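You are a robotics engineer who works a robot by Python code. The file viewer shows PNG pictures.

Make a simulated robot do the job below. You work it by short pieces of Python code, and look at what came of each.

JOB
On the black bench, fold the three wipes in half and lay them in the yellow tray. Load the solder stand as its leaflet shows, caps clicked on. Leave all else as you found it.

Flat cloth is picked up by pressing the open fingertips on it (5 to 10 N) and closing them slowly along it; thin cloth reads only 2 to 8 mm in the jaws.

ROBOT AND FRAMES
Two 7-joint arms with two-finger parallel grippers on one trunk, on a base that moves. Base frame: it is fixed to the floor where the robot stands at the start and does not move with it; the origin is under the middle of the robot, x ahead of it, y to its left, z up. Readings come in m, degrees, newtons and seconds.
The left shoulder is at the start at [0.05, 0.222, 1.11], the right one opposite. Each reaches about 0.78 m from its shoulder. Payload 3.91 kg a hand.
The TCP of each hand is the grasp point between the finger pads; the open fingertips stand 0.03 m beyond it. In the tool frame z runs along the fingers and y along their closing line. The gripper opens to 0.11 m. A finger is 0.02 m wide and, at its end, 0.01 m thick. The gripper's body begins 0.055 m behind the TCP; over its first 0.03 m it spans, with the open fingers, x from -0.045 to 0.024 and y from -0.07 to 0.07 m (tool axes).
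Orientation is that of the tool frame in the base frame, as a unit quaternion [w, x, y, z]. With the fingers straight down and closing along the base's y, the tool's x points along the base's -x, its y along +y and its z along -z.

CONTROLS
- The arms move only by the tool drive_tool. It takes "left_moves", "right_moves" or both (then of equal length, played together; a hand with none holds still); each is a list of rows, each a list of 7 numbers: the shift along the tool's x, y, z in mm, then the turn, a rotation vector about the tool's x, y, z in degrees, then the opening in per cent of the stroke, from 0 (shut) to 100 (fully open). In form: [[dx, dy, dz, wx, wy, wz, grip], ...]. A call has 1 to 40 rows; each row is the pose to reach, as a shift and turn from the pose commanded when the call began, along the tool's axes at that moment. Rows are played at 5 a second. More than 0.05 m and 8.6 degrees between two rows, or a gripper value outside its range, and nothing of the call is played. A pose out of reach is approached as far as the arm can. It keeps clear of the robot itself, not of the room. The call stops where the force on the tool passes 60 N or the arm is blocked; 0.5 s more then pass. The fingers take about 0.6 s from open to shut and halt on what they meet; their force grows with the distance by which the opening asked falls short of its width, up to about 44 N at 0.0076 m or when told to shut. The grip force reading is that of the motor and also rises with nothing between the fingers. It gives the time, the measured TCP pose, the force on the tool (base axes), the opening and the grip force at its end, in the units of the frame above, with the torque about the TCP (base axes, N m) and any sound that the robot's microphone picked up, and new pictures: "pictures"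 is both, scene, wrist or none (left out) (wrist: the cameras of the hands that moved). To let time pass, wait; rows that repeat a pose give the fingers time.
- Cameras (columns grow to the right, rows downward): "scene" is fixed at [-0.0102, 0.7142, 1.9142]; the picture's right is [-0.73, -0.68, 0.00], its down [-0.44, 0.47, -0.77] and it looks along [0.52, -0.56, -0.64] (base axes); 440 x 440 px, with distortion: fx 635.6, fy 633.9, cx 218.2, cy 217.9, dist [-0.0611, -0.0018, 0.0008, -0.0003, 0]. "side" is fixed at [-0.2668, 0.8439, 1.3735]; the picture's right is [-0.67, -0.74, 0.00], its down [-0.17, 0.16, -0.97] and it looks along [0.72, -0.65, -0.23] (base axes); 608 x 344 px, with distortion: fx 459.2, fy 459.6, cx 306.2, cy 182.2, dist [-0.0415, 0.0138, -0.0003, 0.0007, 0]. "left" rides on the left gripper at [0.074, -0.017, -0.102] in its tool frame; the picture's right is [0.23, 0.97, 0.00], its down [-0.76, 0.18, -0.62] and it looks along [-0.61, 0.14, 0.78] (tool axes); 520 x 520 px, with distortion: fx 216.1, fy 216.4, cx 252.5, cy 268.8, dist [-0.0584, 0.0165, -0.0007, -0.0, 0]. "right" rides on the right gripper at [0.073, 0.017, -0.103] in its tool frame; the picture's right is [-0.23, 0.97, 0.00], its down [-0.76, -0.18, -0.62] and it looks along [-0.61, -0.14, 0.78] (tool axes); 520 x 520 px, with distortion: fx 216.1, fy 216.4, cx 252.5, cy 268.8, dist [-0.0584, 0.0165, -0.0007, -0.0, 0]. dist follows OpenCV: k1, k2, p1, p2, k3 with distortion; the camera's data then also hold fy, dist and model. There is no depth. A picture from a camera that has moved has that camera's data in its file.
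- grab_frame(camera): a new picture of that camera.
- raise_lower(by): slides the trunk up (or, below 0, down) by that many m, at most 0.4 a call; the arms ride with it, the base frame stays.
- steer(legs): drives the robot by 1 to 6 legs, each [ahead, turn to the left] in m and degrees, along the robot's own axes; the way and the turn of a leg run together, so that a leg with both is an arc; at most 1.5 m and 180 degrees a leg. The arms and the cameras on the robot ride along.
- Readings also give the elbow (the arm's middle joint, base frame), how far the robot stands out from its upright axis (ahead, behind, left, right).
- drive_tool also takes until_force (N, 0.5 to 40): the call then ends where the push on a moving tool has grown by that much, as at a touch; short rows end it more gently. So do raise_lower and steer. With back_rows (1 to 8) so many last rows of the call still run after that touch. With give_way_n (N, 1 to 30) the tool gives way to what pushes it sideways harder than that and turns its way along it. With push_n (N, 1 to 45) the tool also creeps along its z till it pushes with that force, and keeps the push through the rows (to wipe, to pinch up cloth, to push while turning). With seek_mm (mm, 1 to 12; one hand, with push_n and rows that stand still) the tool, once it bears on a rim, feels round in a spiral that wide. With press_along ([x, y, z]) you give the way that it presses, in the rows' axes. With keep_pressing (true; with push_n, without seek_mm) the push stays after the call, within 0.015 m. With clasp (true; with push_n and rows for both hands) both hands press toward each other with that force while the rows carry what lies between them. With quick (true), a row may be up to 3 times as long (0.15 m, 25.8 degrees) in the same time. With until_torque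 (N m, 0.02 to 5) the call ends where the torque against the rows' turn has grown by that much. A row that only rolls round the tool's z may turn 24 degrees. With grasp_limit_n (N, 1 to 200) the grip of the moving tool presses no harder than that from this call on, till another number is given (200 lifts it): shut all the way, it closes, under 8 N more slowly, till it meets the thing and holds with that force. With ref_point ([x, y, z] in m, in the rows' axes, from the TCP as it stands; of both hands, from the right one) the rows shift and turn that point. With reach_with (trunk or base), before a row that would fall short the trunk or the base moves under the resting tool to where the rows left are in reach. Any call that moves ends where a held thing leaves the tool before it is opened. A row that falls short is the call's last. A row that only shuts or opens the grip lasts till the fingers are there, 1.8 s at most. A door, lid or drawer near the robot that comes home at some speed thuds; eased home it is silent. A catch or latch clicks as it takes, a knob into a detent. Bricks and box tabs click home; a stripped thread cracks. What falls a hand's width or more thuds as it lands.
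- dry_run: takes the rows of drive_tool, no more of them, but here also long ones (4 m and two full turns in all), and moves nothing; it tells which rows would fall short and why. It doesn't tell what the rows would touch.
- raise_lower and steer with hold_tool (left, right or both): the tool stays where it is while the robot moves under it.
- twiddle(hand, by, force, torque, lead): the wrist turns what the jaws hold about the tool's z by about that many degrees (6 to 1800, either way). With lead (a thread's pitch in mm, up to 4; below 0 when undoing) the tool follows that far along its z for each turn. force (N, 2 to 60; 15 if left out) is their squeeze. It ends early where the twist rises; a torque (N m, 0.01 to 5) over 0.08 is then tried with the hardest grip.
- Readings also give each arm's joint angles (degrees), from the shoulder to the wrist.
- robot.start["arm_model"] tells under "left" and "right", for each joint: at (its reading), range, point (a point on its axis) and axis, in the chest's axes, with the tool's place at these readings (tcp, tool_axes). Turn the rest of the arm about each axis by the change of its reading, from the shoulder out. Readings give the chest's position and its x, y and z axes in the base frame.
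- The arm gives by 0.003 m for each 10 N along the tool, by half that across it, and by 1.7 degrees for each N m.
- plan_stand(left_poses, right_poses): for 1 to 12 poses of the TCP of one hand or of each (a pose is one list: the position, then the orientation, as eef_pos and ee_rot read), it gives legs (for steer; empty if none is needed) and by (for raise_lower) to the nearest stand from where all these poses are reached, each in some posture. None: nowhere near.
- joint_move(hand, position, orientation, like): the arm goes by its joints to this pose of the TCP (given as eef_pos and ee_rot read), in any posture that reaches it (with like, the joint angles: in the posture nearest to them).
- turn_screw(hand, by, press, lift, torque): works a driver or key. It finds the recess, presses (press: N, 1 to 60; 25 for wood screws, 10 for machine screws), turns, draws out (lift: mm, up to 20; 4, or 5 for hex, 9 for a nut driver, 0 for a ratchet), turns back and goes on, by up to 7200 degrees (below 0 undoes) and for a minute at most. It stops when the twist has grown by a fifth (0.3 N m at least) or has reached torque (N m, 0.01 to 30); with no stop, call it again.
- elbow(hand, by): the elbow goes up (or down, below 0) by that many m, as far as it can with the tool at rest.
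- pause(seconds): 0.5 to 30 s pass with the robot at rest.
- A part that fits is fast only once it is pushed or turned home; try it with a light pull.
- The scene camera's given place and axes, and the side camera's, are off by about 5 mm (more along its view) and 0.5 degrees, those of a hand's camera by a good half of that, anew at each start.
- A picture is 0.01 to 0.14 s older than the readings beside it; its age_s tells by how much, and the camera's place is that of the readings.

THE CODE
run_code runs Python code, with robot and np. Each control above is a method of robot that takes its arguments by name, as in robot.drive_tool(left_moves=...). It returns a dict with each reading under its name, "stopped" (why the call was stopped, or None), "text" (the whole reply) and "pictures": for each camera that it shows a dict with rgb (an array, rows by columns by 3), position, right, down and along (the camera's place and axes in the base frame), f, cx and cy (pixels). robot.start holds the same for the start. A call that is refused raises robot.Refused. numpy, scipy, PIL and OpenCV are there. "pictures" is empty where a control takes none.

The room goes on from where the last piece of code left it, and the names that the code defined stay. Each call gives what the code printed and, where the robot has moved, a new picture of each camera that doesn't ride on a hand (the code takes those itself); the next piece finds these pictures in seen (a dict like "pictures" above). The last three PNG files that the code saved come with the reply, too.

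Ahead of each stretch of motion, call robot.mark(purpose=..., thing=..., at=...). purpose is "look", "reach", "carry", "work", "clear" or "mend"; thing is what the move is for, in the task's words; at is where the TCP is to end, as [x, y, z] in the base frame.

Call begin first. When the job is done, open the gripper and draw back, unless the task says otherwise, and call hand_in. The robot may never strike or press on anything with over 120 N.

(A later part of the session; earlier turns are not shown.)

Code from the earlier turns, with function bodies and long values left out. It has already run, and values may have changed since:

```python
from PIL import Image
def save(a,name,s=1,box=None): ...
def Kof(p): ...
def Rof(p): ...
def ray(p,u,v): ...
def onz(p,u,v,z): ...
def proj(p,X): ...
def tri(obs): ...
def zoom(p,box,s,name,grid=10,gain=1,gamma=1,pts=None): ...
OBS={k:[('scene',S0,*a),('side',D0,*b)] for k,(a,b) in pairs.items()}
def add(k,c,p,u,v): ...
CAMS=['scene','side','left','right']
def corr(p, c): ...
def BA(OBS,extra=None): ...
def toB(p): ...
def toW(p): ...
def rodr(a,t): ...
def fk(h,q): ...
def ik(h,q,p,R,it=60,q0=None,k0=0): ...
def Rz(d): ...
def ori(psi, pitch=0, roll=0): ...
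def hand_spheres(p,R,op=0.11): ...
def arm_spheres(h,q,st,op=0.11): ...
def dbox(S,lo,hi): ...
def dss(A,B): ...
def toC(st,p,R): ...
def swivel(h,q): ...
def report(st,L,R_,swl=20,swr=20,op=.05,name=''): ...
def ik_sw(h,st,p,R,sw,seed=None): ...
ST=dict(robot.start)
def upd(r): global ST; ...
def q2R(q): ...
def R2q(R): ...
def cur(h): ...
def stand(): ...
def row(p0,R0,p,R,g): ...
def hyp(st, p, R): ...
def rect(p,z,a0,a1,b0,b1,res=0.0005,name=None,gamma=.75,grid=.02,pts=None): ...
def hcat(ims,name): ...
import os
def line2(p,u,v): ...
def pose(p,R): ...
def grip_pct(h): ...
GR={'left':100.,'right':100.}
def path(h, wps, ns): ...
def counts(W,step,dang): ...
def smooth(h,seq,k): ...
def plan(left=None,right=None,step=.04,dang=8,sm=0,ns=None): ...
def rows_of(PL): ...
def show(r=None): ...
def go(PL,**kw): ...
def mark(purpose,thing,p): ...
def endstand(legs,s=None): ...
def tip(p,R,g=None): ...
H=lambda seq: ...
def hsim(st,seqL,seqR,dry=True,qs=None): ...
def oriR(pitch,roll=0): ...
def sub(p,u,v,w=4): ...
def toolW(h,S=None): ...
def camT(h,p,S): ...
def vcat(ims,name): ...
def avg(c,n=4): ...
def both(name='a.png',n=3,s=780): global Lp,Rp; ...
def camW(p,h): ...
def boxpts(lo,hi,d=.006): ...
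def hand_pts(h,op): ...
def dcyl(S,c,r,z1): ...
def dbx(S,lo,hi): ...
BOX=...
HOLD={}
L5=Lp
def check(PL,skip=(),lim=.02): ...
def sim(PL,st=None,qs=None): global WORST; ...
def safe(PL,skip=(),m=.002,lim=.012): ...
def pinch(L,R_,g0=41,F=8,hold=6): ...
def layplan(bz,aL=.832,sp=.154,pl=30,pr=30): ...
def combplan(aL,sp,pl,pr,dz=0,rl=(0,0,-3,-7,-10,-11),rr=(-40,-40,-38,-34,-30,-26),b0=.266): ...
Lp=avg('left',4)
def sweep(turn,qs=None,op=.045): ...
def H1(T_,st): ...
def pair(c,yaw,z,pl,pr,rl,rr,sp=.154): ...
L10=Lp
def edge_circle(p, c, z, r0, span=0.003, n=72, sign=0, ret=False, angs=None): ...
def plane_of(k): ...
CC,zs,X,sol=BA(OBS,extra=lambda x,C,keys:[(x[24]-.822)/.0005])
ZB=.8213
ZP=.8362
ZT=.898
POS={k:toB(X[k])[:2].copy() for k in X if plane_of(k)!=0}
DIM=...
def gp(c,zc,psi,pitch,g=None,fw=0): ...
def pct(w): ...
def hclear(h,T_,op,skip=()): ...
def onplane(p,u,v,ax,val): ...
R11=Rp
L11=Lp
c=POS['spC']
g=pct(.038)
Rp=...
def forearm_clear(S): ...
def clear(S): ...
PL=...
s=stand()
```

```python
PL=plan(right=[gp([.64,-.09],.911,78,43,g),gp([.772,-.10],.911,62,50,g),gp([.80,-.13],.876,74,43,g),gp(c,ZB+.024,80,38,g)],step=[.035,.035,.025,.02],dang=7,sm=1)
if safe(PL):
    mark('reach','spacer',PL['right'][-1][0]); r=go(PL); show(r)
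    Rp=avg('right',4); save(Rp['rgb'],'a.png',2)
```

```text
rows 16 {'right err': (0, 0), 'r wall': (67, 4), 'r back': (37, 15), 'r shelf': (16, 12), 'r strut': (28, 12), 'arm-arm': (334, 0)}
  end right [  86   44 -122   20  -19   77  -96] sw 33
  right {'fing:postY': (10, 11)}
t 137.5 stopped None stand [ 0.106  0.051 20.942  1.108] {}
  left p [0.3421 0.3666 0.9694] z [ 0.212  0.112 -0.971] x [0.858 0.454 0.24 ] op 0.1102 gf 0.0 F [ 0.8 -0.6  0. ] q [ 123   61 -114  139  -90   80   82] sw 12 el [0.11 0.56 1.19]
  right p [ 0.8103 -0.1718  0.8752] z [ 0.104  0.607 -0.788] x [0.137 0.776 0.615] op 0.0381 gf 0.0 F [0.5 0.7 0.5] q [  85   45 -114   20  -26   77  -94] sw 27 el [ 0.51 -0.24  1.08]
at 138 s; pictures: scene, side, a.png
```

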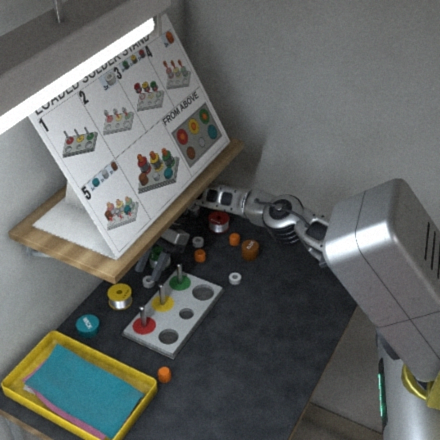

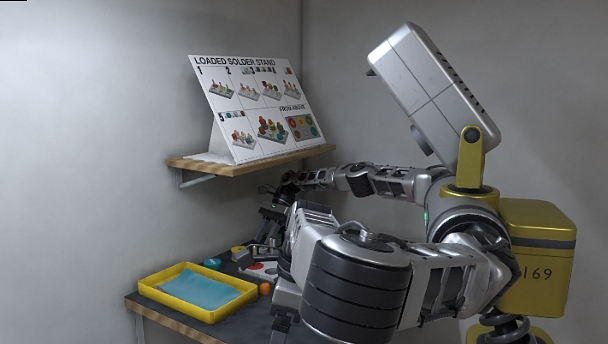

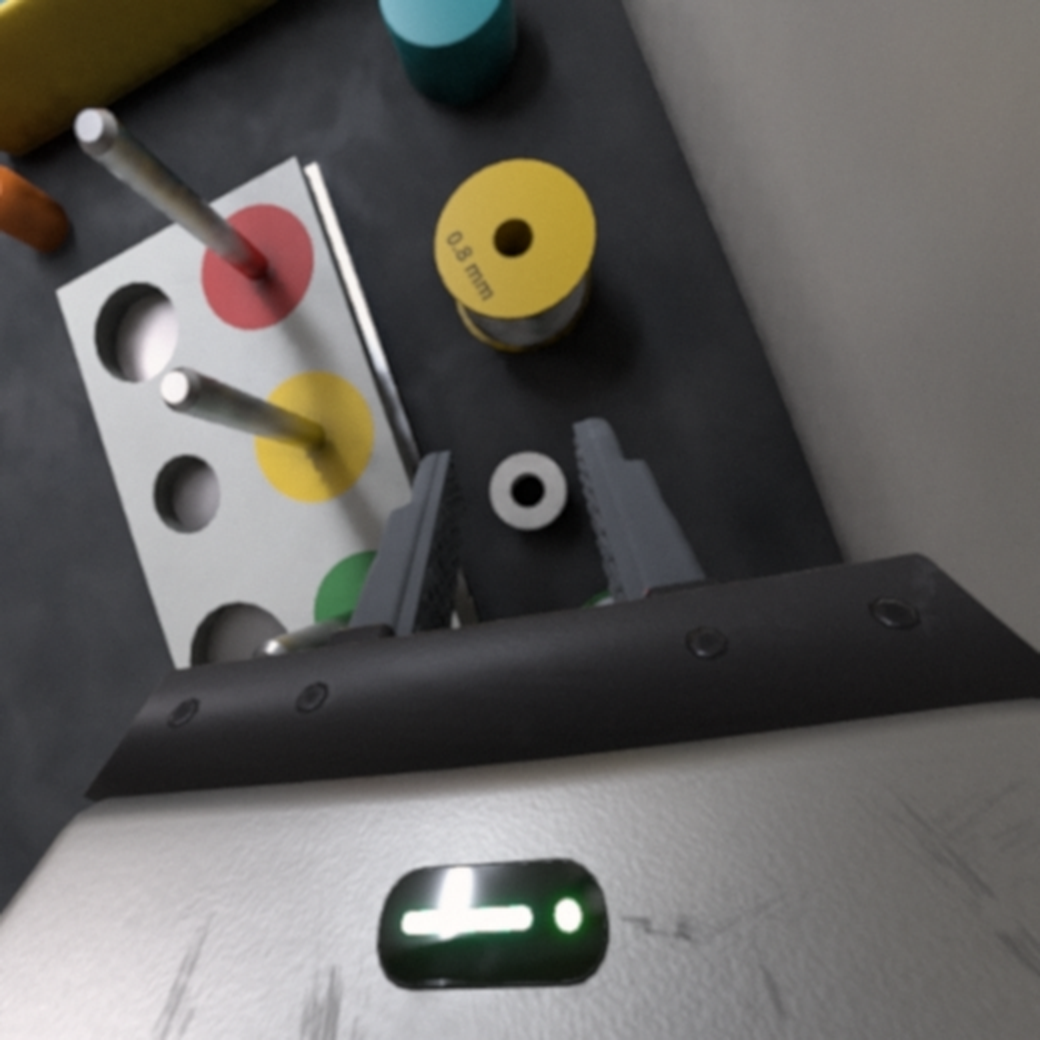

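```python
show(); R12=Rp
def feats(p,FE,cam='right',addobs=False,span=.004):
    pc=corr(p,CC[cam]); out={}
    for k,(z,r0) in FE.items():
        c=POS[k]; uv=proj(pc,toW([c[0],c[1],z]))[0]
        if not(5<uv[0]<515 and 5<uv[1]<320): continue
        o=edge_circle(pc,c,z,r0,span)
        if o:
            print(' ',k,o[0],'d',((o[0]-c)*1000).round(1),'r',round(o[1]*1000,2),'inl',round(o[2],2)); out[k]=o
            if addobs and o[2]>.7: add(k,cam,p,*proj(pc,toW([*o[0],z]))[0])
    return out
FS=dict(discR=(ZP,.0258),discY=(ZP,.0258),discG=(ZP,.0258),h1=(ZP,.0217),h2=(ZP,.0167),h3=(ZP,.0257))
feats(R11,FS,addobs=True); print()
feats(R12,{**FS,'spC':(.8315,.014),'yelspool':(.849,.026)},addobs=True)
pc=corr(R12,CC['right'])
for k,(u,v) in dict(postR=(93,131),postY=(177,388)).items():
    o=edge_circle(pc,toB(onz(pc,(u+.5)/2-.5,(v+.5)/2-.5,ZT)),ZT,.003,.0012); print(k,o)
    OBS[k]=[('right',R12,*proj(pc,toW([*o[0],ZT]))[0])]
OBS.pop('postG')
# hole of the yellow spool in the left pictures
for p in(L5,L10,L11):
    pl=corr(p,CC['left']); o=edge_circle(pl,POS['yelspool'],.849,.0062,.003); print('yel hole',o)
    if o[2]>.7: add('yelspool','left',p,*proj(pl,toW([*o[0],.849]))[0])
def extra(x,C,keys):
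    r=[(x[24]-.822)/.0005]
    for c in 'RY':
        i,j=keys.index('post'+c),keys.index('disc'+c); r+=list((x[26+3*i:28+3*i]-x[26+3*j:28+3*j])/.0001)
    return r
CC,zs,X,sol=BA(OBS,extra=extra); print(zs,np.sqrt(np.mean(sol.fun**2)))
for c in CAMS: print(c,CC[c][:3]*1000,np.degrees(CC[c][3:]))
for k in X:
    if plane_of(k)!=0: print(k,toB(X[k]))
```

```text
t 137.5 stopped None stand [ 0.106  0.051 20.942  1.108] {}
  left p [0.3421 0.3666 0.9694] z [ 0.212  0.112 -0.971] x [0.858 0.454 0.24 ] op 0.1102 gf 0.0 F [ 0.8 -0.6  0. ] q [ 123   61 -114  139  -90   80   82] sw 12 el [0.11 0.56 1.19]
  right p [ 0.8103 -0.1718  0.8752] z [ 0.104  0.607 -0.788] x [0.137 0.776 0.615] op 0.0381 gf 0.0 F [0.5 0.7 0.5] q [  85   45 -114   20  -26   77  -94] sw 27 el [ 0.51 -0.24  1.08]
  discR [ 0.7425 -0.0345] d [2.4 0.5] r 25.66 inl 0.6
  discY [ 0.7424 -0.1096] d [2.5 0.4] r 25.44 inl 0.76
  discG [ 0.7402 -0.1854] d [ 0.2 -0.5] r 25.47 inl 0.44
  h1 [ 0.6793 -0.0345] d [2.2 0.1] r 21.63 inl 0.97
  h2 [ 0.6791 -0.1095] d [2.1 0.3] r 16.51 inl 0.9
  h3 [ 0.679  -0.1896] d [ 2.  -4.6] r 25.48 inl 0.42

  discR [ 0.7417 -0.0357] d [ 1.6 -0.6] r 25.84 inl 0.96
  discY [ 0.7415 -0.1109] d [ 1.5 -0.9] r 25.87 inl 0.96
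  discG [ 0.7424 -0.1877] d [ 2.4 -2.8] r 27.6 inl 0.6
  h1 [ 0.6788 -0.0359] d [ 1.8 -1.3] r 21.66 inl 0.96
  h2 [ 0.6784 -0.1109] d [ 1.4 -1. ] r 16.63 inl 1.0
  spC [ 0.8136 -0.161 ] d [0.9 0.2] r 14.45 inl 1.0
  yelspool [ 0.8397 -0.0808] d [0.9 0.7] r 27.46 inl 1.0
postR (array([ 0.7416, -0.0356]), np.float64(0.00383218370785889), np.float64(1.0))
postY (array([ 0.7413, -0.1107]), np.float64(0.004000111210112504), np.float64(1.0))
yel hole (array([ 0.8381, -0.0827]), np.float64(0.006867173628634311), np.float64(1.0))
yel hole (array([ 0.838 , -0.0828]), np.float64(0.006783317525570768), np.float64(0.9583333333333334))
yel hole (array([ 0.8381, -0.0835]), np.float64(0.006777712775848765), np.float64(0.9027777777777778))
[0.8214 0.8354] 0.505865063360514
scene [2.4188 1.2565 2.3361] [-0.086  -0.5982 -0.1436]
side [ 1.5159  1.7313 -6.1993] [0.1857 0.1438 0.097 ]
left [-3.4001  2.5561  2.8544] [-0.3025  0.173   0.0758]
right [-5.8175  1.0901  8.0417] [-0.0451 -0.2154 -0.1006]
redspool [ 0.7696 -0.4285  0.8459]
yelspool [ 0.8381 -0.081   0.8497]
grnspool [ 0.8286 -0.2336  0.8494]
flux [ 0.6456 -0.3634  0.8541]
wick [0.8489 0.0249 0.8429]
tip [ 0.8508 -0.4383  0.8431]
spA [ 0.6381 -0.2689  0.831 ]
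spB [ 0.7814 -0.3399  0.8302]
spC [ 0.8122 -0.1601  0.8306]
capA [0.6341 0.0498 0.8407]
capB [ 0.7507 -0.2972  0.8368]
capC [ 0.7032 -0.3911  0.8388]
postR [ 0.7406 -0.0351  0.8973]
postY [ 0.7405 -0.11    0.8975]
discR [ 0.7406 -0.0351  0.8356]
discY [ 0.7405 -0.11    0.8358]
discG [ 0.7404 -0.1849  0.8354]
h1 [ 0.6778 -0.0347  0.8352]
h2 [ 0.6775 -0.1098  0.8352]
h3 [ 0.6774 -0.185   0.8352]
at 138 s; pictures: none, as the robot has not moved
```

```python
ZB=.8208; ZP=.8354; ZT=.8974
POS={k:toB(X[k])[:2].copy() for k in X if plane_of(k)!=0}
for c_ in 'RYG': POS['post'+c_]=POS['disc'+c_].copy()
DIM.update(spA=(.0143,.010),spB=(.0143,.010),spC=(.0143,.010),redspool=(.0273,.029),yelspool=(.0273,.029),grnspool=(.0273,.029))
CYL={k:[POS[k].copy(),DIM[k][0],ZB+DIM[k][1]] for k in DIM}
for c_ in 'RYG': CYL['post'+c_]=[POS['post'+c_].copy(),.005,ZT]
BOX['plate']=([.644,-.221,.8],[.774,.002,ZP]); BOX['bench']=([.354,-.51,.79],[.91,.272,ZB])
def corner(h='right'):
    p,R=cur(h); return p+R@np.array([-.01,0,.03])
def snd(r): return [l for l in r['text'].split('\n') if any(w in l.lower() for w in('sound','heard','click','thud','snap'))]
c=np.array([.8128,-.1605])
PL=plan(right=[gp(c,ZB+.003,80,38,pct(.036))],ns=[3])
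if safe(PL,skip=('spC',),m=.001):
    mark('reach','spacer',PL['right'][-1][0]); r=go(PL,until_force=10); show(r); print(corner(),snd(r))
    if r['stopped'] is None:
        r=go({'right':[(*cur('right'),0.)]},grasp_limit_n=22); show(r); print(corner(),snd(r))
    Rp=avg('right',4); zoom(Rp,(180,170,350,320),6,'a.png')
```

```text
rows 3 {'right err': (0, 0), 'r wall': (206, 0), 'r back': (37, 1), 'r shelf': (44, 0), 'r strut': (40, 0), 'arm-arm': (383, 2)}
  end right [  80   40 -113   11  -24   80  -98] sw 28
  right {'fing:plate': (3, 2), 'fing:bench': (3, 2), 'body:postG': (6, 2)}
t 139.2 stopped None stand [ 0.106  0.051 20.946  1.108] {}
  left p [0.3422 0.3668 0.9693] z [ 0.212  0.112 -0.971] x [0.858 0.454 0.24 ] op 0.1102 gf 0.2 F [ 1.1 -0.6  0. ] q [ 123   61 -114  139  -90   80   82] sw 12 el [0.11 0.56 1.19]
  right p [ 0.811  -0.1711  0.8533] z [ 0.105  0.605 -0.789] x [0.136 0.777 0.614] op 0.035 gf 0.1 F [0.1 0.1 2.1] q [  80   39 -112   10  -24   80  -98] sw 28 el [ 0.52 -0.22  1.06]
[ 0.8128 -0.1607  0.8235] []
t 140.0 stopped None stand [ 0.106  0.051 20.946  1.108] {}
  left p [0.3422 0.3667 0.9693] z [ 0.212  0.112 -0.971] x [0.858 0.454 0.24 ] op 0.1102 gf 0.0 F [ 0.8 -0.5 -0.2] q [ 123   61 -114  139  -90   80   82] sw 12 el [0.11 0.56 1.19]
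  right p [ 0.811  -0.1711  0.8533] z [ 0.105  0.605 -0.789] x [0.136 0.777 0.614] op 0.0269 gf 21.0 F [0.  0.2 2.2] q [  80   39 -112   10  -24   80  -98] sw 28 el [ 0.52 -0.22  1.06]
[ 0.8128 -0.1607  0.8235] []
at 140 s; pictures: scene, side, a.png
```

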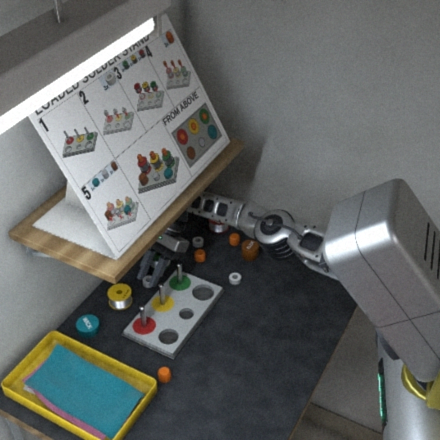

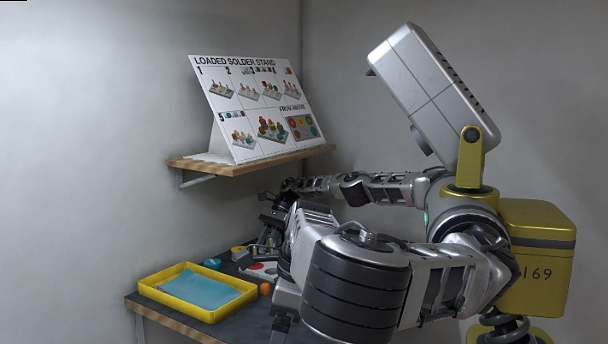

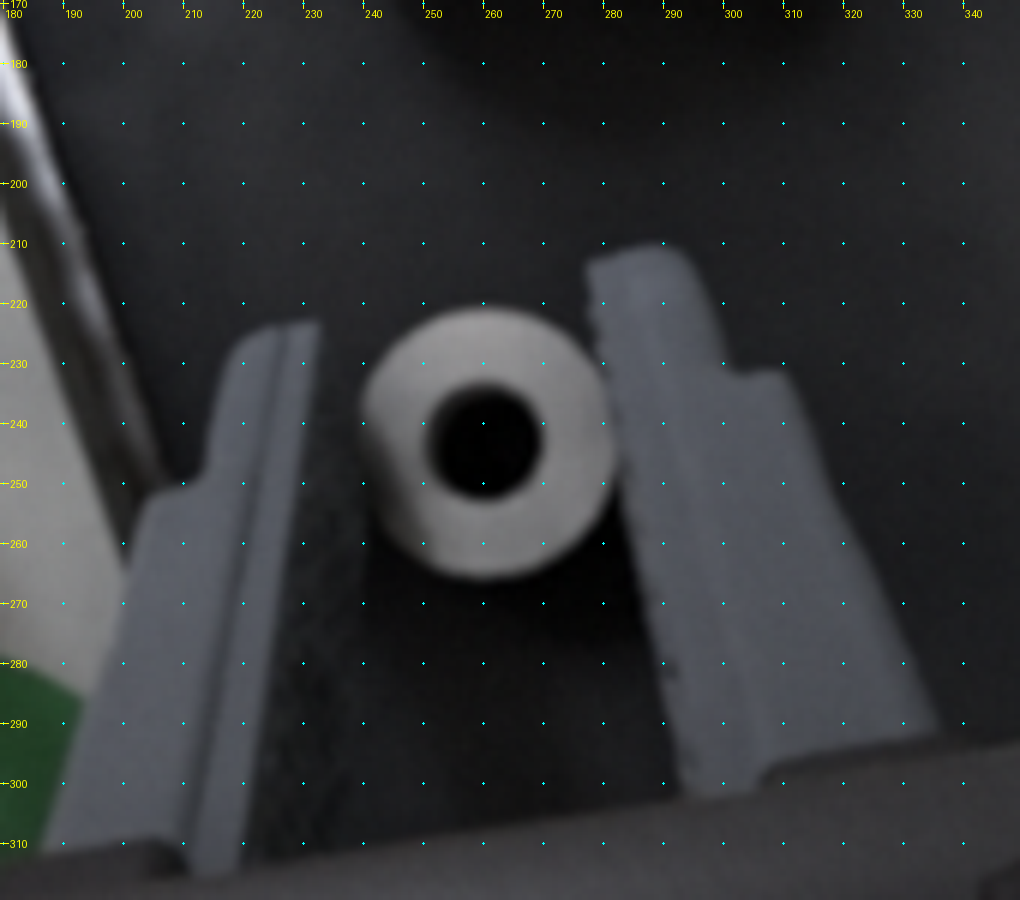

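```python
HELD=None
_hand_pts=globals().get('_hand_pts',hand_pts)
def hand_pts(h,op):
    F,B=_hand_pts(h,op)
    if h=='right' and HELD is not None: F=np.r_[F,np.c_[HELD['pts'],np.zeros(len(HELD['pts']))]]
    return F,B
def take(k,c,pitch):
    # c: centre of the part on the bench while gripped
    global HELD
    p,R=cur('right'); r_,h_=DIM[k]; th=np.linspace(0,2*np.pi,24,endpoint=False)
    pts=np.array([[c[0]+rr*np.cos(t),c[1]+rr*np.sin(t),z] for t in th for rr,z in((r_,ZB),(r_*.7,ZB),(r_*.45,ZB),(r_,ZB+h_))])
    HELD=dict(k=k,pts=(pts-p)@R,bot=R.T@(np.r_[c,ZB]-p),top=R.T@(np.r_[c,ZB+h_]-p),pitch=pitch,up=R.T@[0,0,1.]); HOLD['right']=ST['right_opening']; CYL.pop(k,None)
    print('held',k,'bottom in tool',HELD['bot']*1000,'top',HELD['top']*1000)
def hp(c,zb,psi,dp=0,g=0.):
    R=ori(psi,HELD['pitch']+dp); return (np.r_[c[:2],zb]-R@HELD['bot'],R,g)
def hbot():
    p,R=cur('right'); return p+R@HELD['bot']
def rc(p): return corr(p,CC['right'])
o1=edge_circle(rc(Rp),corner()[:2],ZB+.010,.0062,.002); o2=edge_circle(rc(Rp),corner()[:2],ZB+.010,.0143,.002); print(o1,o2)
take('spC',o1[0],38)
P_=POS['postY']
PL=plan(right=[hp(hbot()+[-.002,.002,0],.852,78),hp([.795,-.135],.885,66,6),hp([.772,-.112],.910,42,9),hp(P_,ZT+.005,12)],step=[.016,.022,.02,.012],dang=7,sm=1)
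if safe(PL,skip=('bench',),m=.001):
    mark('carry','spacer',PL['right'][-1][0]); r=go(PL); show(r); print(hbot(),snd(r))
    Rp=avg('right',4); save(Rp['rgb'],'a.png',2); zoom(Rp,(225,205,295,280),12,'b.png')
```

```text
(array([ 0.8124, -0.1602]), np.float64(0.006262647628473116), np.float64(1.0)) (array([ 0.8124, -0.1604]), np.float64(0.014342607498429426), np.float64(0.8472222222222222))
held spC bottom in tool [-11.3402  -0.4011  32.359 ] top [-5.1976 -0.4127 24.4679]
rows 13 {'right err': (0, 0), 'r wall': (101, 7), 'r back': (39, 0), 'r shelf': (19, 4), 'r strut': (26, 2), 'arm-arm': (390, 0)}
  end right [ 129   64 -144  106 -114   44   62] sw 24
  right {'fing:postY': (5, 12)}
t 143.0 stopped None stand [ 0.106  0.051 20.942  1.109] {}
  left p [0.3421 0.3668 0.9693] z [ 0.212  0.112 -0.971] x [0.858 0.454 0.24 ] op 0.1102 gf 0.0 F [ 0.8 -0.1 -0.1] q [ 123   61 -114  139  -90   80   83] sw 12 el [0.11 0.56 1.19]
  right p [ 0.7303 -0.1131  0.9342] z [ 0.61   0.124 -0.782] x [0.766 0.158 0.623] op 0.0269 gf 20.1 F [2.6 1.1 2.5] q [ 111   70 -120  106 -119   53   57] sw 12 el [ 0.44 -0.36  1.14]
[ 0.7413 -0.1105  0.9018] []
at 143 s; pictures: scene, side, a.png, b.png
```

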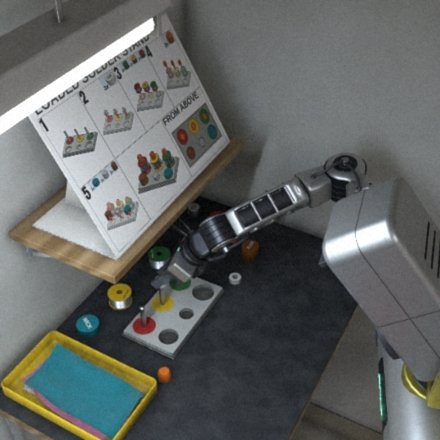

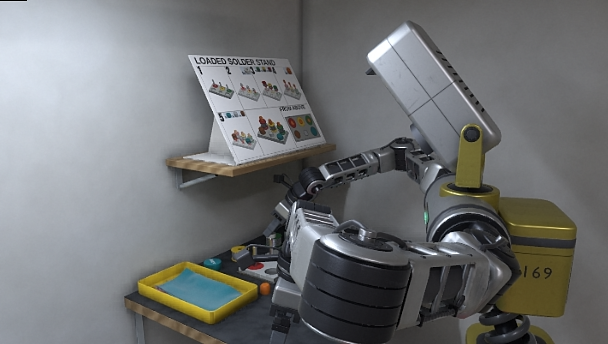

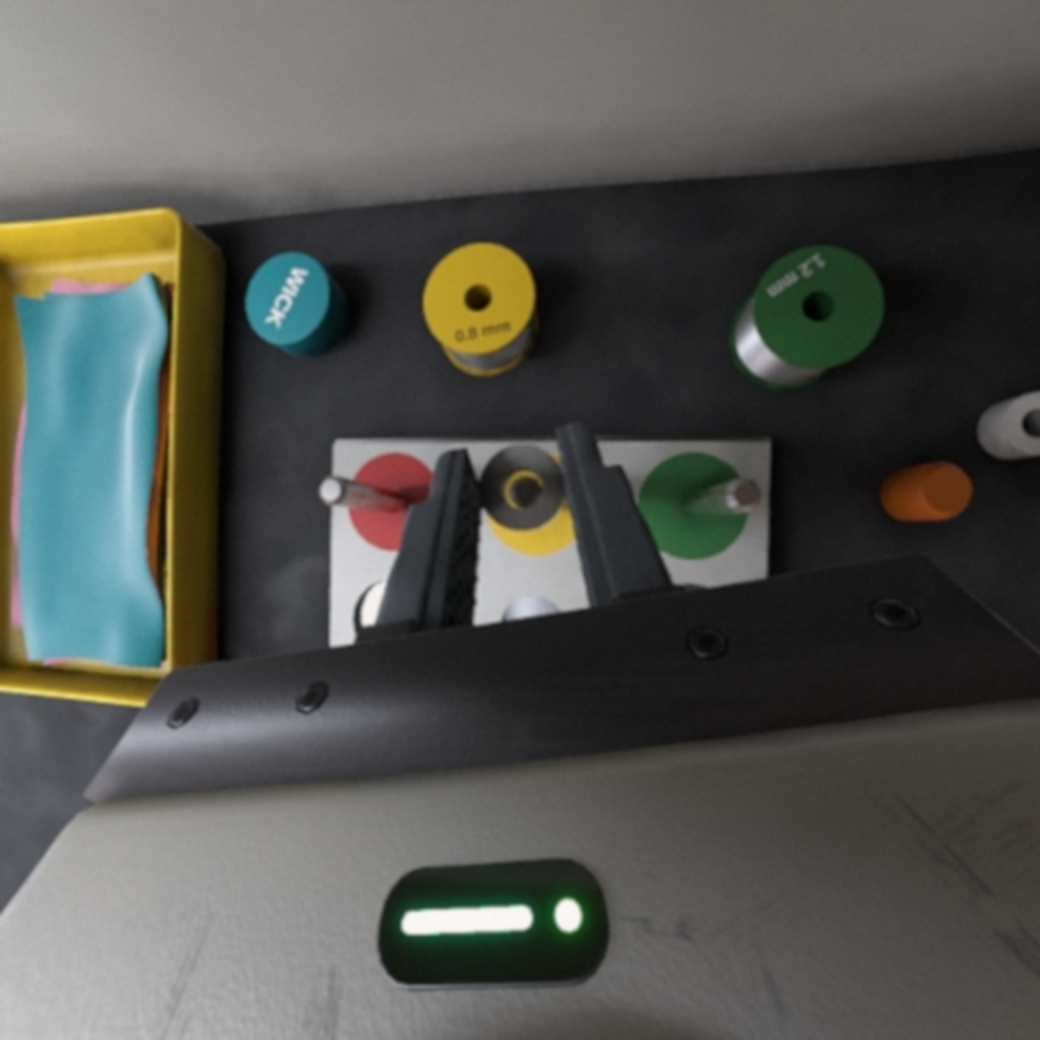

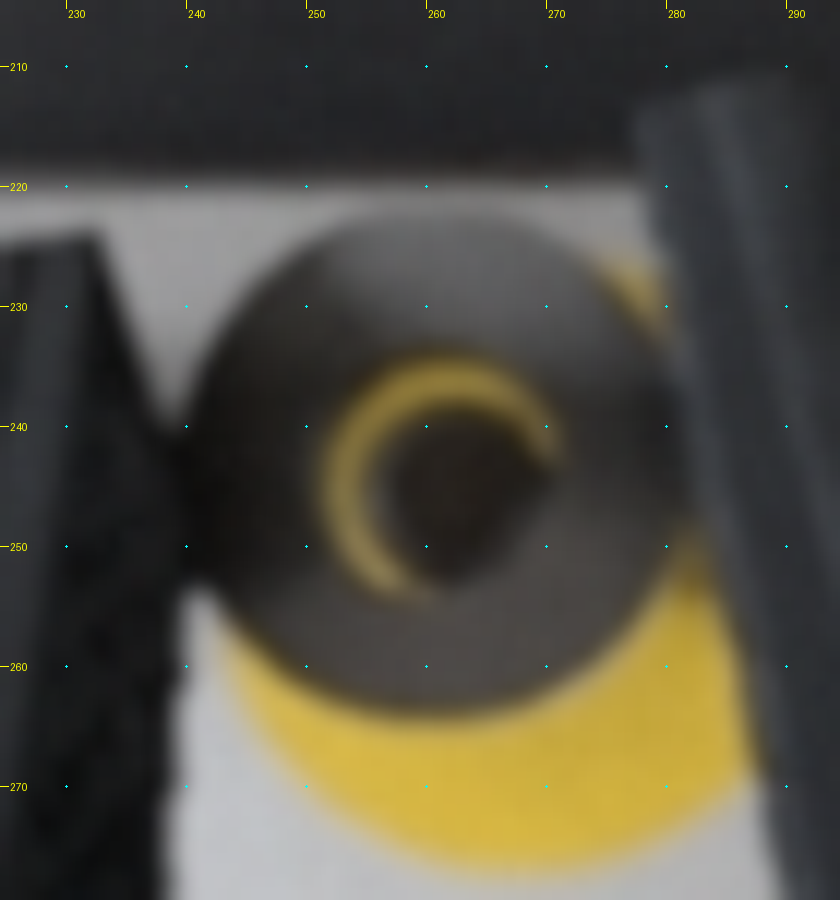

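```python
R13=Rp
f=feats(R13,dict(discR=(ZP,.0258),discG=(ZP,.0258),postR=(ZT,.004),postG=(ZT,.004)),span=.002)
f2=feats(R13,dict(yelspool=(.8497,.0273),grnspool=(.8497,.0273),wick=(.843,.025),capB=(.84,.009)),span=.003)
p,R=cur('right'); top=p+R@HELD['top']
print('hole pred',top,'meas',edge_circle(rc(R13),top,top[2],.0062,.0015),edge_circle(rc(R13),top,top[2],.0143,.0015))
print('post',edge_circle(rc(R13),POS['postY'],ZT-.001,.005,.001),'hbot',hbot(),'up',R@HELD['up'])
```

```text
discR [ 0.7418 -0.0342] d [1.1 0.8] r 25.61 inl 0.75
  discG [ 0.7413 -0.1849] d [ 0.9 -0. ] r 25.77 inl 0.82
  postR [ 0.7417 -0.0342] d [1.  0.9] r 4.17 inl 0.99
  postG [ 0.7419 -0.1855] d [ 1.5 -0.6] r 4.33 inl 0.85
  yelspool [ 0.839  -0.0805] d [0.9 0.5] r 27.25 inl 0.94
  grnspool [ 0.8289 -0.2333] d [0.3 0.3] r 27.4 inl 0.92
  wick [0.8499 0.0256] d [0.9 0.8] r 24.98 inl 0.96
  capB [ 0.75   -0.2957] d [-0.7  1.5] r 10.19 inl 0.71
hole pred [ 0.7411 -0.1105  0.9118] meas (array([ 0.7408, -0.1097]), np.float64(0.005869855213877715), np.float64(0.9166666666666666)) (array([ 0.7416, -0.1096]), np.float64(0.013872731201095853), np.float64(1.0))
post (array([ 0.7416, -0.1095]), np.float64(0.00528227072295462), np.float64(1.0)) hbot [ 0.7413 -0.1105  0.9018] up [-0.0112  0.0009  0.9999]
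at 143 s; pictures: none, as the robot has not moved
```

```python
def lower(dxy,zend,step=.008,F=7,n0=1):
    # straight down with the held part, keeping the orientation
    p,R=cur('right'); b=hbot(); d=np.r_[dxy,0.]
    n=int(np.ceil((b[2]-zend)/step)); PL={'right':[(p+d+[0,0,(zend-b[2])*(i+1)/n],R,0.) for i in range(n)]}
    mark('carry',HELD.get('name',HELD['k']),PL['right'][-1][0]); r=go(PL,until_force=F); show(r); print('bottom',hbot(),snd(r)); return r
def show(r=None,hands=('right',)):
    print('t',ST['time'],'stopped',ST.get('stopped'),'stand',np.round(stand(),3))
    for h in hands:
        p,R=cur(h); q=np.radians(ST[h+'_joint angles'])
        print(f"  {h} p {p} z {R[:,2].round(3)} op {ST[h+'_opening']} gf {ST[h+'_grip_force']} F {toB(ST[h+'_wrist_force']).round(1)} q {np.degrees(q).round().astype(int)} sw {swivel(h,q):.0f} el {toB(ST[h+'_elbow']).round(2)}")
HELD['name']='spacer'
r=lower([.0003,.0002],ZP+.0005)
Rp=avg('right',3); zoom(Rp,(180,170,350,320),6,'a.png')
```

```text
t 146.0 stopped None stand [ 0.106  0.051 20.942  1.109]
  right p [ 0.7309 -0.1125  0.8689] z [ 0.61   0.125 -0.782] op 0.0269 gf 20.5 F [ 2.5 -0.5  2.7] q [ 101   68 -121  104 -128   45   65] sw 17 el [ 0.45 -0.35  1.12]
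bottom [ 0.7419 -0.1099  0.8365] []
at 146 s; pictures: scene, side, a.png
```

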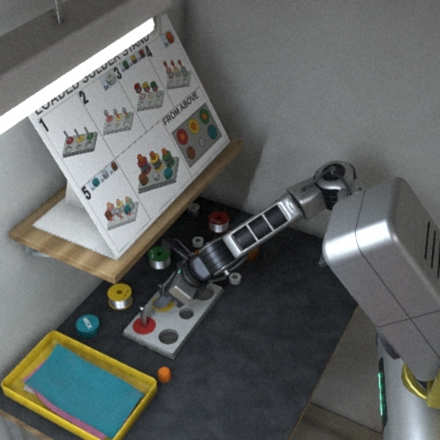

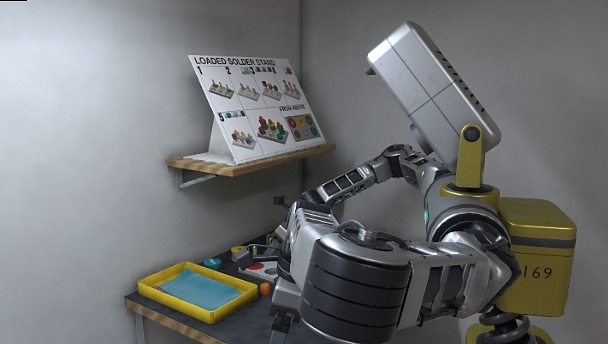

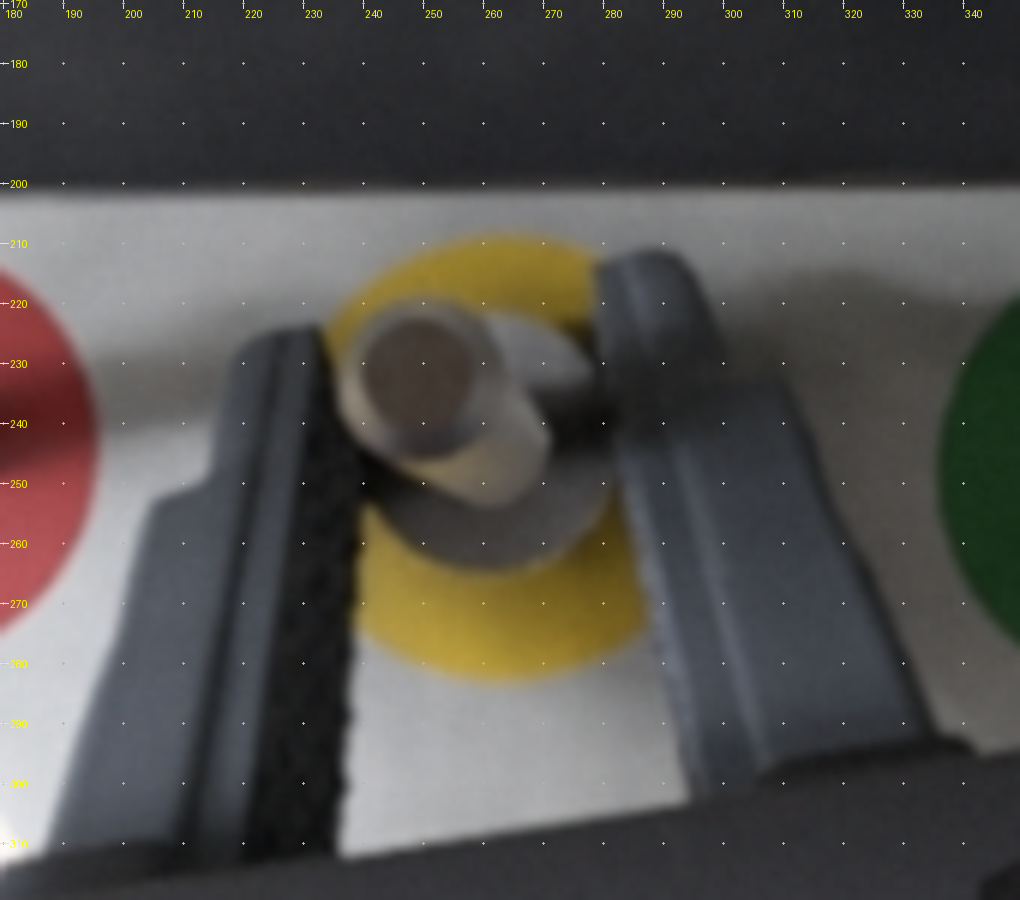

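```python
def drop(name,c,ztop):
    global HELD
    k=HELD['k']; CYL[k]=[np.array(c[:2]),DIM[k][0],ztop]; HELD=None; HOLD.pop('right',None)
def pic(box=(150,150,380,320),s=4,n=3,full=True):
    global Rp
    Rp=avg('right',n)
    if full: save(Rp['rgb'],'a.png',1.8)
    else: zoom(Rp,box,s,'a.png',gamma=.8)
drop('spC',POS['postY'],ZP+.010)
g=pct(.040); p,R=cur('right'); c=POS['spB']
PL1={'right':[(p,R,g)]}
PL=plan(right=[(p,R,g),gp([.705,-.118],.862,10,38,g),gp([.695,-.22],.876,-5,38,g),gp([.76,-.325],.874,-20,38,g),gp(c,ZB+.027,-20,38,g)],step=[1,.02,.035,.035,.018],dang=7)
PL['right']=PL['right'][:1]+smooth('right',PL['right'][1:],1)
if safe(PL,skip=('spC',),m=.001):
    mark('reach','spacer',PL['right'][-1][0]); r=go(PL); show(r); print(snd(r)); pic()
    f=feats(Rp,dict(spB=(ZB+.010,.0143),capB=(.841,.010),redspool=(.8497,.0273),tip=(.843,.016),capC=(.841,.01),grnspool=(.8497,.0273)),span=.003)
```

```text
rows 14 {'right err': (0, 0), 'r wall': (57, 7), 'r back': (109, 13), 'r shelf': (45, 10), 'r strut': (79, 12), 'arm-arm': (411, 0)}
  end right [ 104   80 -122   83 -120   48   61] sw 16
  right {'fing:plate': (4, 0)}
t 149.5 stopped None stand [ 0.106  0.051 20.942  1.109]
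  right p [ 0.7718 -0.336   0.8768] z [ 0.575 -0.211 -0.791] op 0.0401 gf 0.1 F [1.9 0.8 1.2] q [ 105   79 -124   83 -119   48   61] sw 16 el [ 0.4  -0.38  1.12]
[]
  spB [ 0.7823 -0.3386] d [0.9 1.3] r 14.47 inl 1.0
  capB [ 0.7518 -0.2958] d [1.  1.3] r 7.62 inl 0.68
  redspool [ 0.7682 -0.4268] d [-1.3  1.6] r 24.82 inl 0.53
  tip [ 0.852  -0.4365] d [1.2 1.8] r 16.39 inl 1.0
  capC [ 0.7038 -0.3934] d [ 0.7 -2.3] r 11.91 inl 0.5
  grnspool [ 0.8299 -0.2334] d [1.3 0.2] r 27.15 inl 0.83
at 150 s; pictures: scene, side, a.png
```

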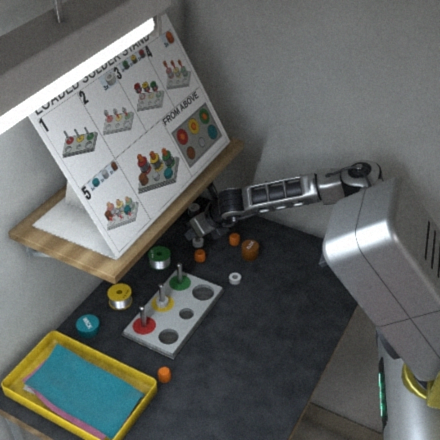

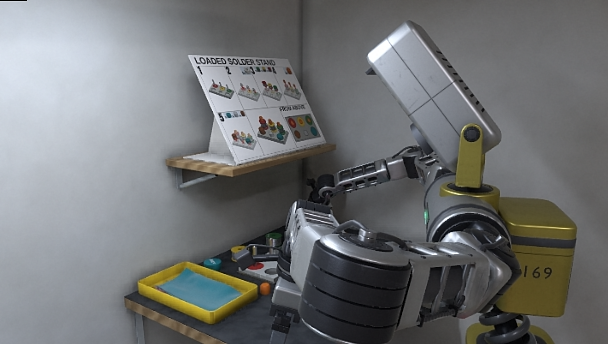

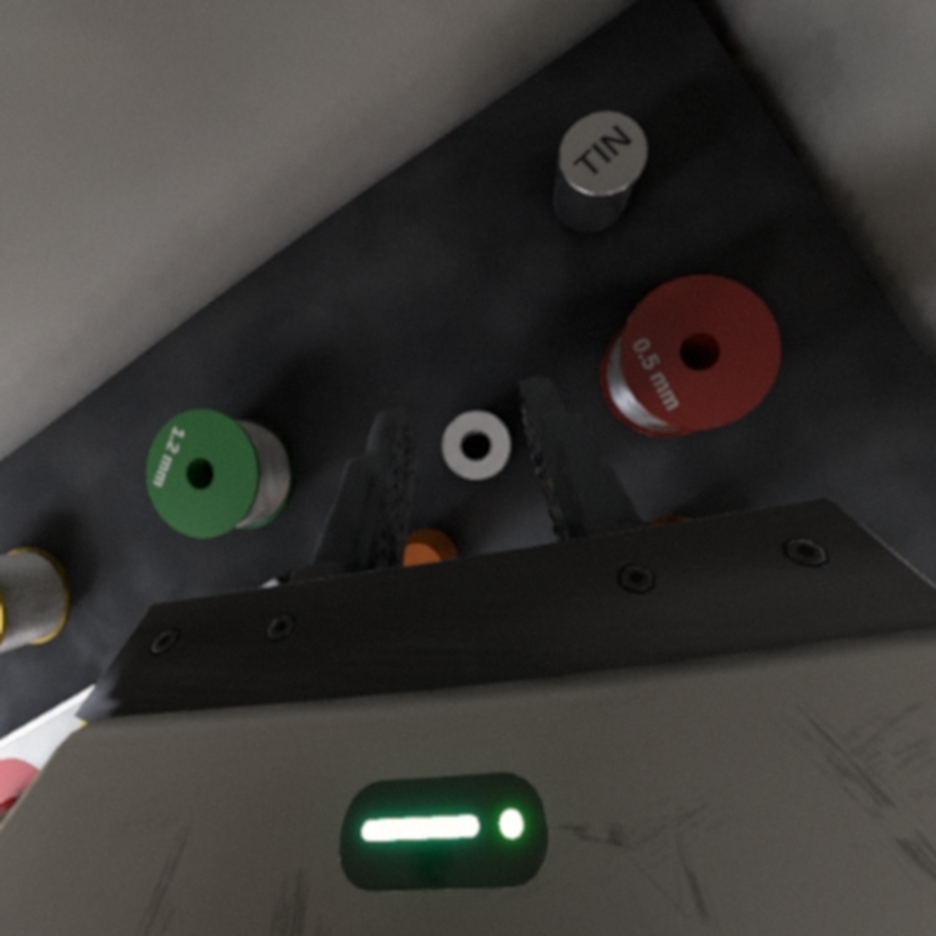

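```python
R14=Rp
POS['tip']=f['tip'][0]; CYL['tip'][0]=POS['tip']
o=edge_circle(rc(R14),POS['redspool'],.8497,.0068,.004); print('red hole',o, edge_circle(rc(R14),o[0],.8497,.0273,.002)); POS['redspool']=o[0]; CYL['redspool'][0]=o[0]; CYL['redspool'][2]=.85
for c_ in 'RYG': POS['post'+c_]=np.array([.7416,{'R':-.0345,'Y':-.1097,'G':-.1850}[c_]]); CYL['post'+c_][0]=POS['post'+c_]
def grab(k,name,c,zc,psi,pitch,lim,meas,fw=0):
    PL=plan(right=[gp(c,ZB+zc,psi,pitch,GR['right'],fw)],ns=[3])
    if not safe(PL,skip=(k,),m=.001): return False
    mark('reach',name,PL['right'][-1][0]); r=go(PL,until_force=10); print(corner(),r['stopped'],snd(r))
    if r['stopped'] is not None: return False
    r=go({'right':[(*cur('right'),0.)]},grasp_limit_n=lim); show(r); print(snd(r))
    global Rp
    Rp=avg('right',3); o=edge_circle(rc(Rp),c,*meas); print('in hand',o)
    if r['stopped'] is not None or abs(ST['right_opening']-2*DIM[k][0])>.005 or o[2]<.5 or np.linalg.norm(o[0]-c)>.003: save(Rp['rgb'],'a.png',2); return False
    take(k,o[0],pitch); HELD['name']=name; return True
def carry(wps,step,skip=('bench',)):
    PL=plan(right=wps,step=step,dang=7,sm=1)
    if not safe(PL,skip=skip,m=.001): return False
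    mark('carry',HELD['name'],PL['right'][-1][0]); r=go(PL); show(r); print('bottom',hbot(),snd(r))
    global Rp
    Rp=avg('right',4); a_=Image.fromarray(Rp['rgb']).resize((780,780),Image.LANCZOS); m=proj(rc(Rp),toW(cur('right')[0]+cur('right')[1]@HELD['top']))[0].round().astype(int)
    zoom(Rp,(m[0]-48,m[1]-48,m[0]+48,m[1]+48),8,'t.png',gamma=.7); hcat([a_,Image.open('t.png').copy()],'a.png'); os.remove('t.png')
    return r['stopped'] is None
def align(post,rh=.0062,ro=.0143):
    p,R=cur('right'); top=p+R@HELD['top']; pc=rc(Rp); ds=[]
    for c_ in 'RYG':
        if 'post'+c_!=post:
            o=edge_circle(pc,POS['post'+c_],ZT,.0041,.002); print('  post',c_,o and ((o[0]-POS['post'+c_])*1000).round(1),o and round(o[2],2))
    o=edge_circle(pc,POS[post],ZT-.001,.0052,.001); print('  target post',o)
    print('  hole pred',top,'meas',edge_circle(pc,top,top[2],rh,.0012),edge_circle(pc,top,top[2],ro,.0015),'up',R@HELD['up'])
if grab('spB','spacer',f['spB'][0],.003,-20,38,22,(ZB+.010,.0062,.002)):
    b=hbot()
    if carry([hp(b+[-.003,.002,0],.856,-20),hp([.762,-.28],.895,-10,5),hp([.745,-.21],.910,0,3),hp(POS['postG'],ZT+.005,4)],[.018,.03,.03,.012]): align('postG')
```

```text
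red hole (array([ 0.7684, -0.4239]), np.float64(0.006691233911307475), np.float64(1.0)) (array([ 0.7684, -0.4237]), np.float64(0.02730940799866219), np.float64(0.9583333333333334))
rows 3 {'right err': (0, 0), 'r wall': (81, 0), 'r back': (108, 1), 'r shelf': (68, 0), 'r strut': (83, 0), 'arm-arm': (418, 0)}
  end right [ 102   78 -125   81 -121   43   65] sw 20
  right {'fing:bench': (3, 2)}
[ 0.7828 -0.3386  0.8238] None []
t 152.1 stopped None stand [ 0.106  0.051 20.942  1.109]
  right p [ 0.7724 -0.3353  0.8536] z [ 0.581 -0.208 -0.787] op 0.0252 gf 21.3 F [3.  0.9 2.1] q [ 101   78 -124   82 -121   43   65] sw 20 el [ 0.41 -0.38  1.11]
[]
in hand (array([ 0.7803, -0.3366]), np.float64(0.00584594500530282), np.float64(0.9861111111111112))
held spB bottom in tool [-14.0094  -1.448   30.6989] top [-7.8393 -1.4654 22.8294]
rows 11 {'right err': (0, 0), 'r wall': (64, 4), 'r back': (112, 0), 'r shelf': (26, 7), 'r strut': (75, 1), 'arm-arm': (419, 0)}
  end right [ 111   79 -119  105 -118   55   53] sw 8
  right {'fing:postG': (5, 10)}
t 154.6 stopped None stand [ 0.106  0.051 20.942  1.109]
  right p [ 0.7345 -0.1866  0.9351] z [ 0.611  0.04  -0.79 ] op 0.0252 gf 21.9 F [ 1.2 -1.3  2.3] q [ 111   79 -118  104 -118   55   53] sw 8 el [ 0.4  -0.38  1.13]
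bottom [ 0.7421 -0.1846  0.9023] []
  post R [0.4 0.4] 0.94
  post Y [-1.2  0. ] 0.78
  target post (array([ 0.7415, -0.1852]), np.float64(0.00413748820578326), np.float64(1.0))
  hole pred [ 0.7422 -0.1846  0.9123] meas (array([ 0.7432, -0.1855]), np.float64(0.006149937260053883), np.float64(1.0)) (array([ 0.7425, -0.185 ]), np.float64(0.01395375175678199), np.float64(1.0)) up [0.0053 0.0014 1.    ]
at 155 s; pictures: scene, side, a.png
```

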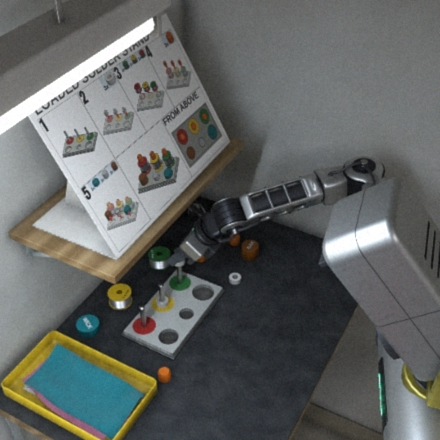

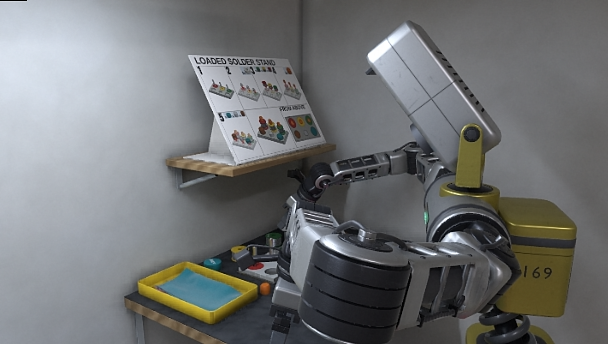

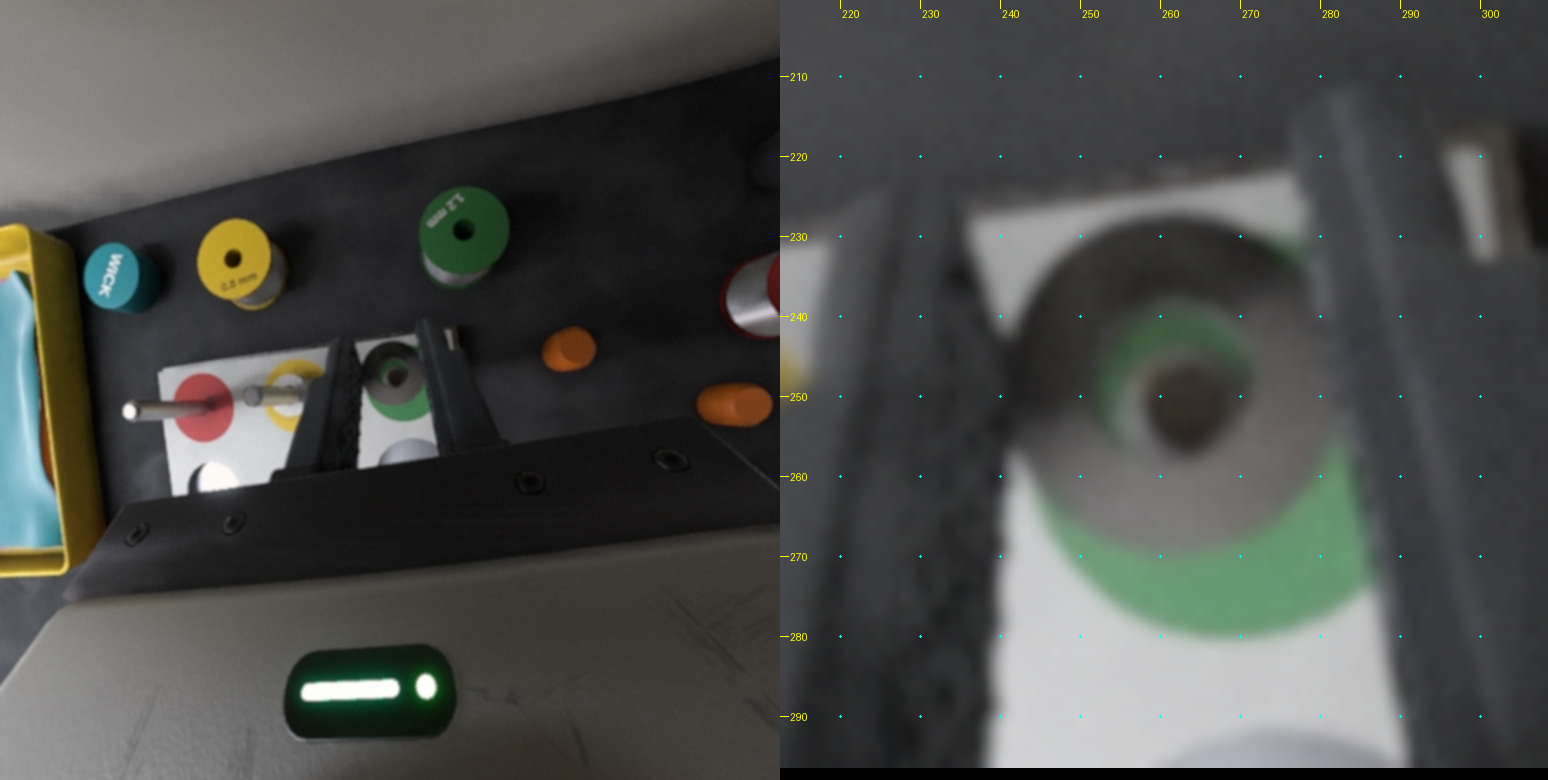

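```python
def lower(dxy,zend,step=.008,F=7):
    p,R=cur('right'); b=hbot(); d=np.r_[dxy,0.]
    n=int(np.ceil((b[2]-.002-zend)/step)); zs_=[b[2]-.002]+list(np.linspace(b[2]-.002,zend,n+1)[1:])
    PL={'right':[(p+d+[0,0,z-b[2]],R,0.) for z in zs_]}
    mark('carry',HELD.get('name',HELD['k']),PL['right'][-1][0]); r=go(PL,until_force=F); show(r); print('bottom',hbot(),snd(r)); return r
r=lower([-.0012,0],ZP+.001)
pic(box=(180,170,350,320),s=6,full=False)
```

```text
t 157.7 stopped None stand [ 0.106  0.051 20.946  1.109]
  right p [ 0.7338 -0.1865  0.8696] z [ 0.612  0.039 -0.79 ] op 0.0252 gf 21.7 F [2.2 2.  2.4] q [ 102   77 -121  102 -126   46   62] sw 15 el [ 0.41 -0.38  1.12]
bottom [ 0.7414 -0.1845  0.8368] []
at 158 s; pictures: scene, side, a.png
```

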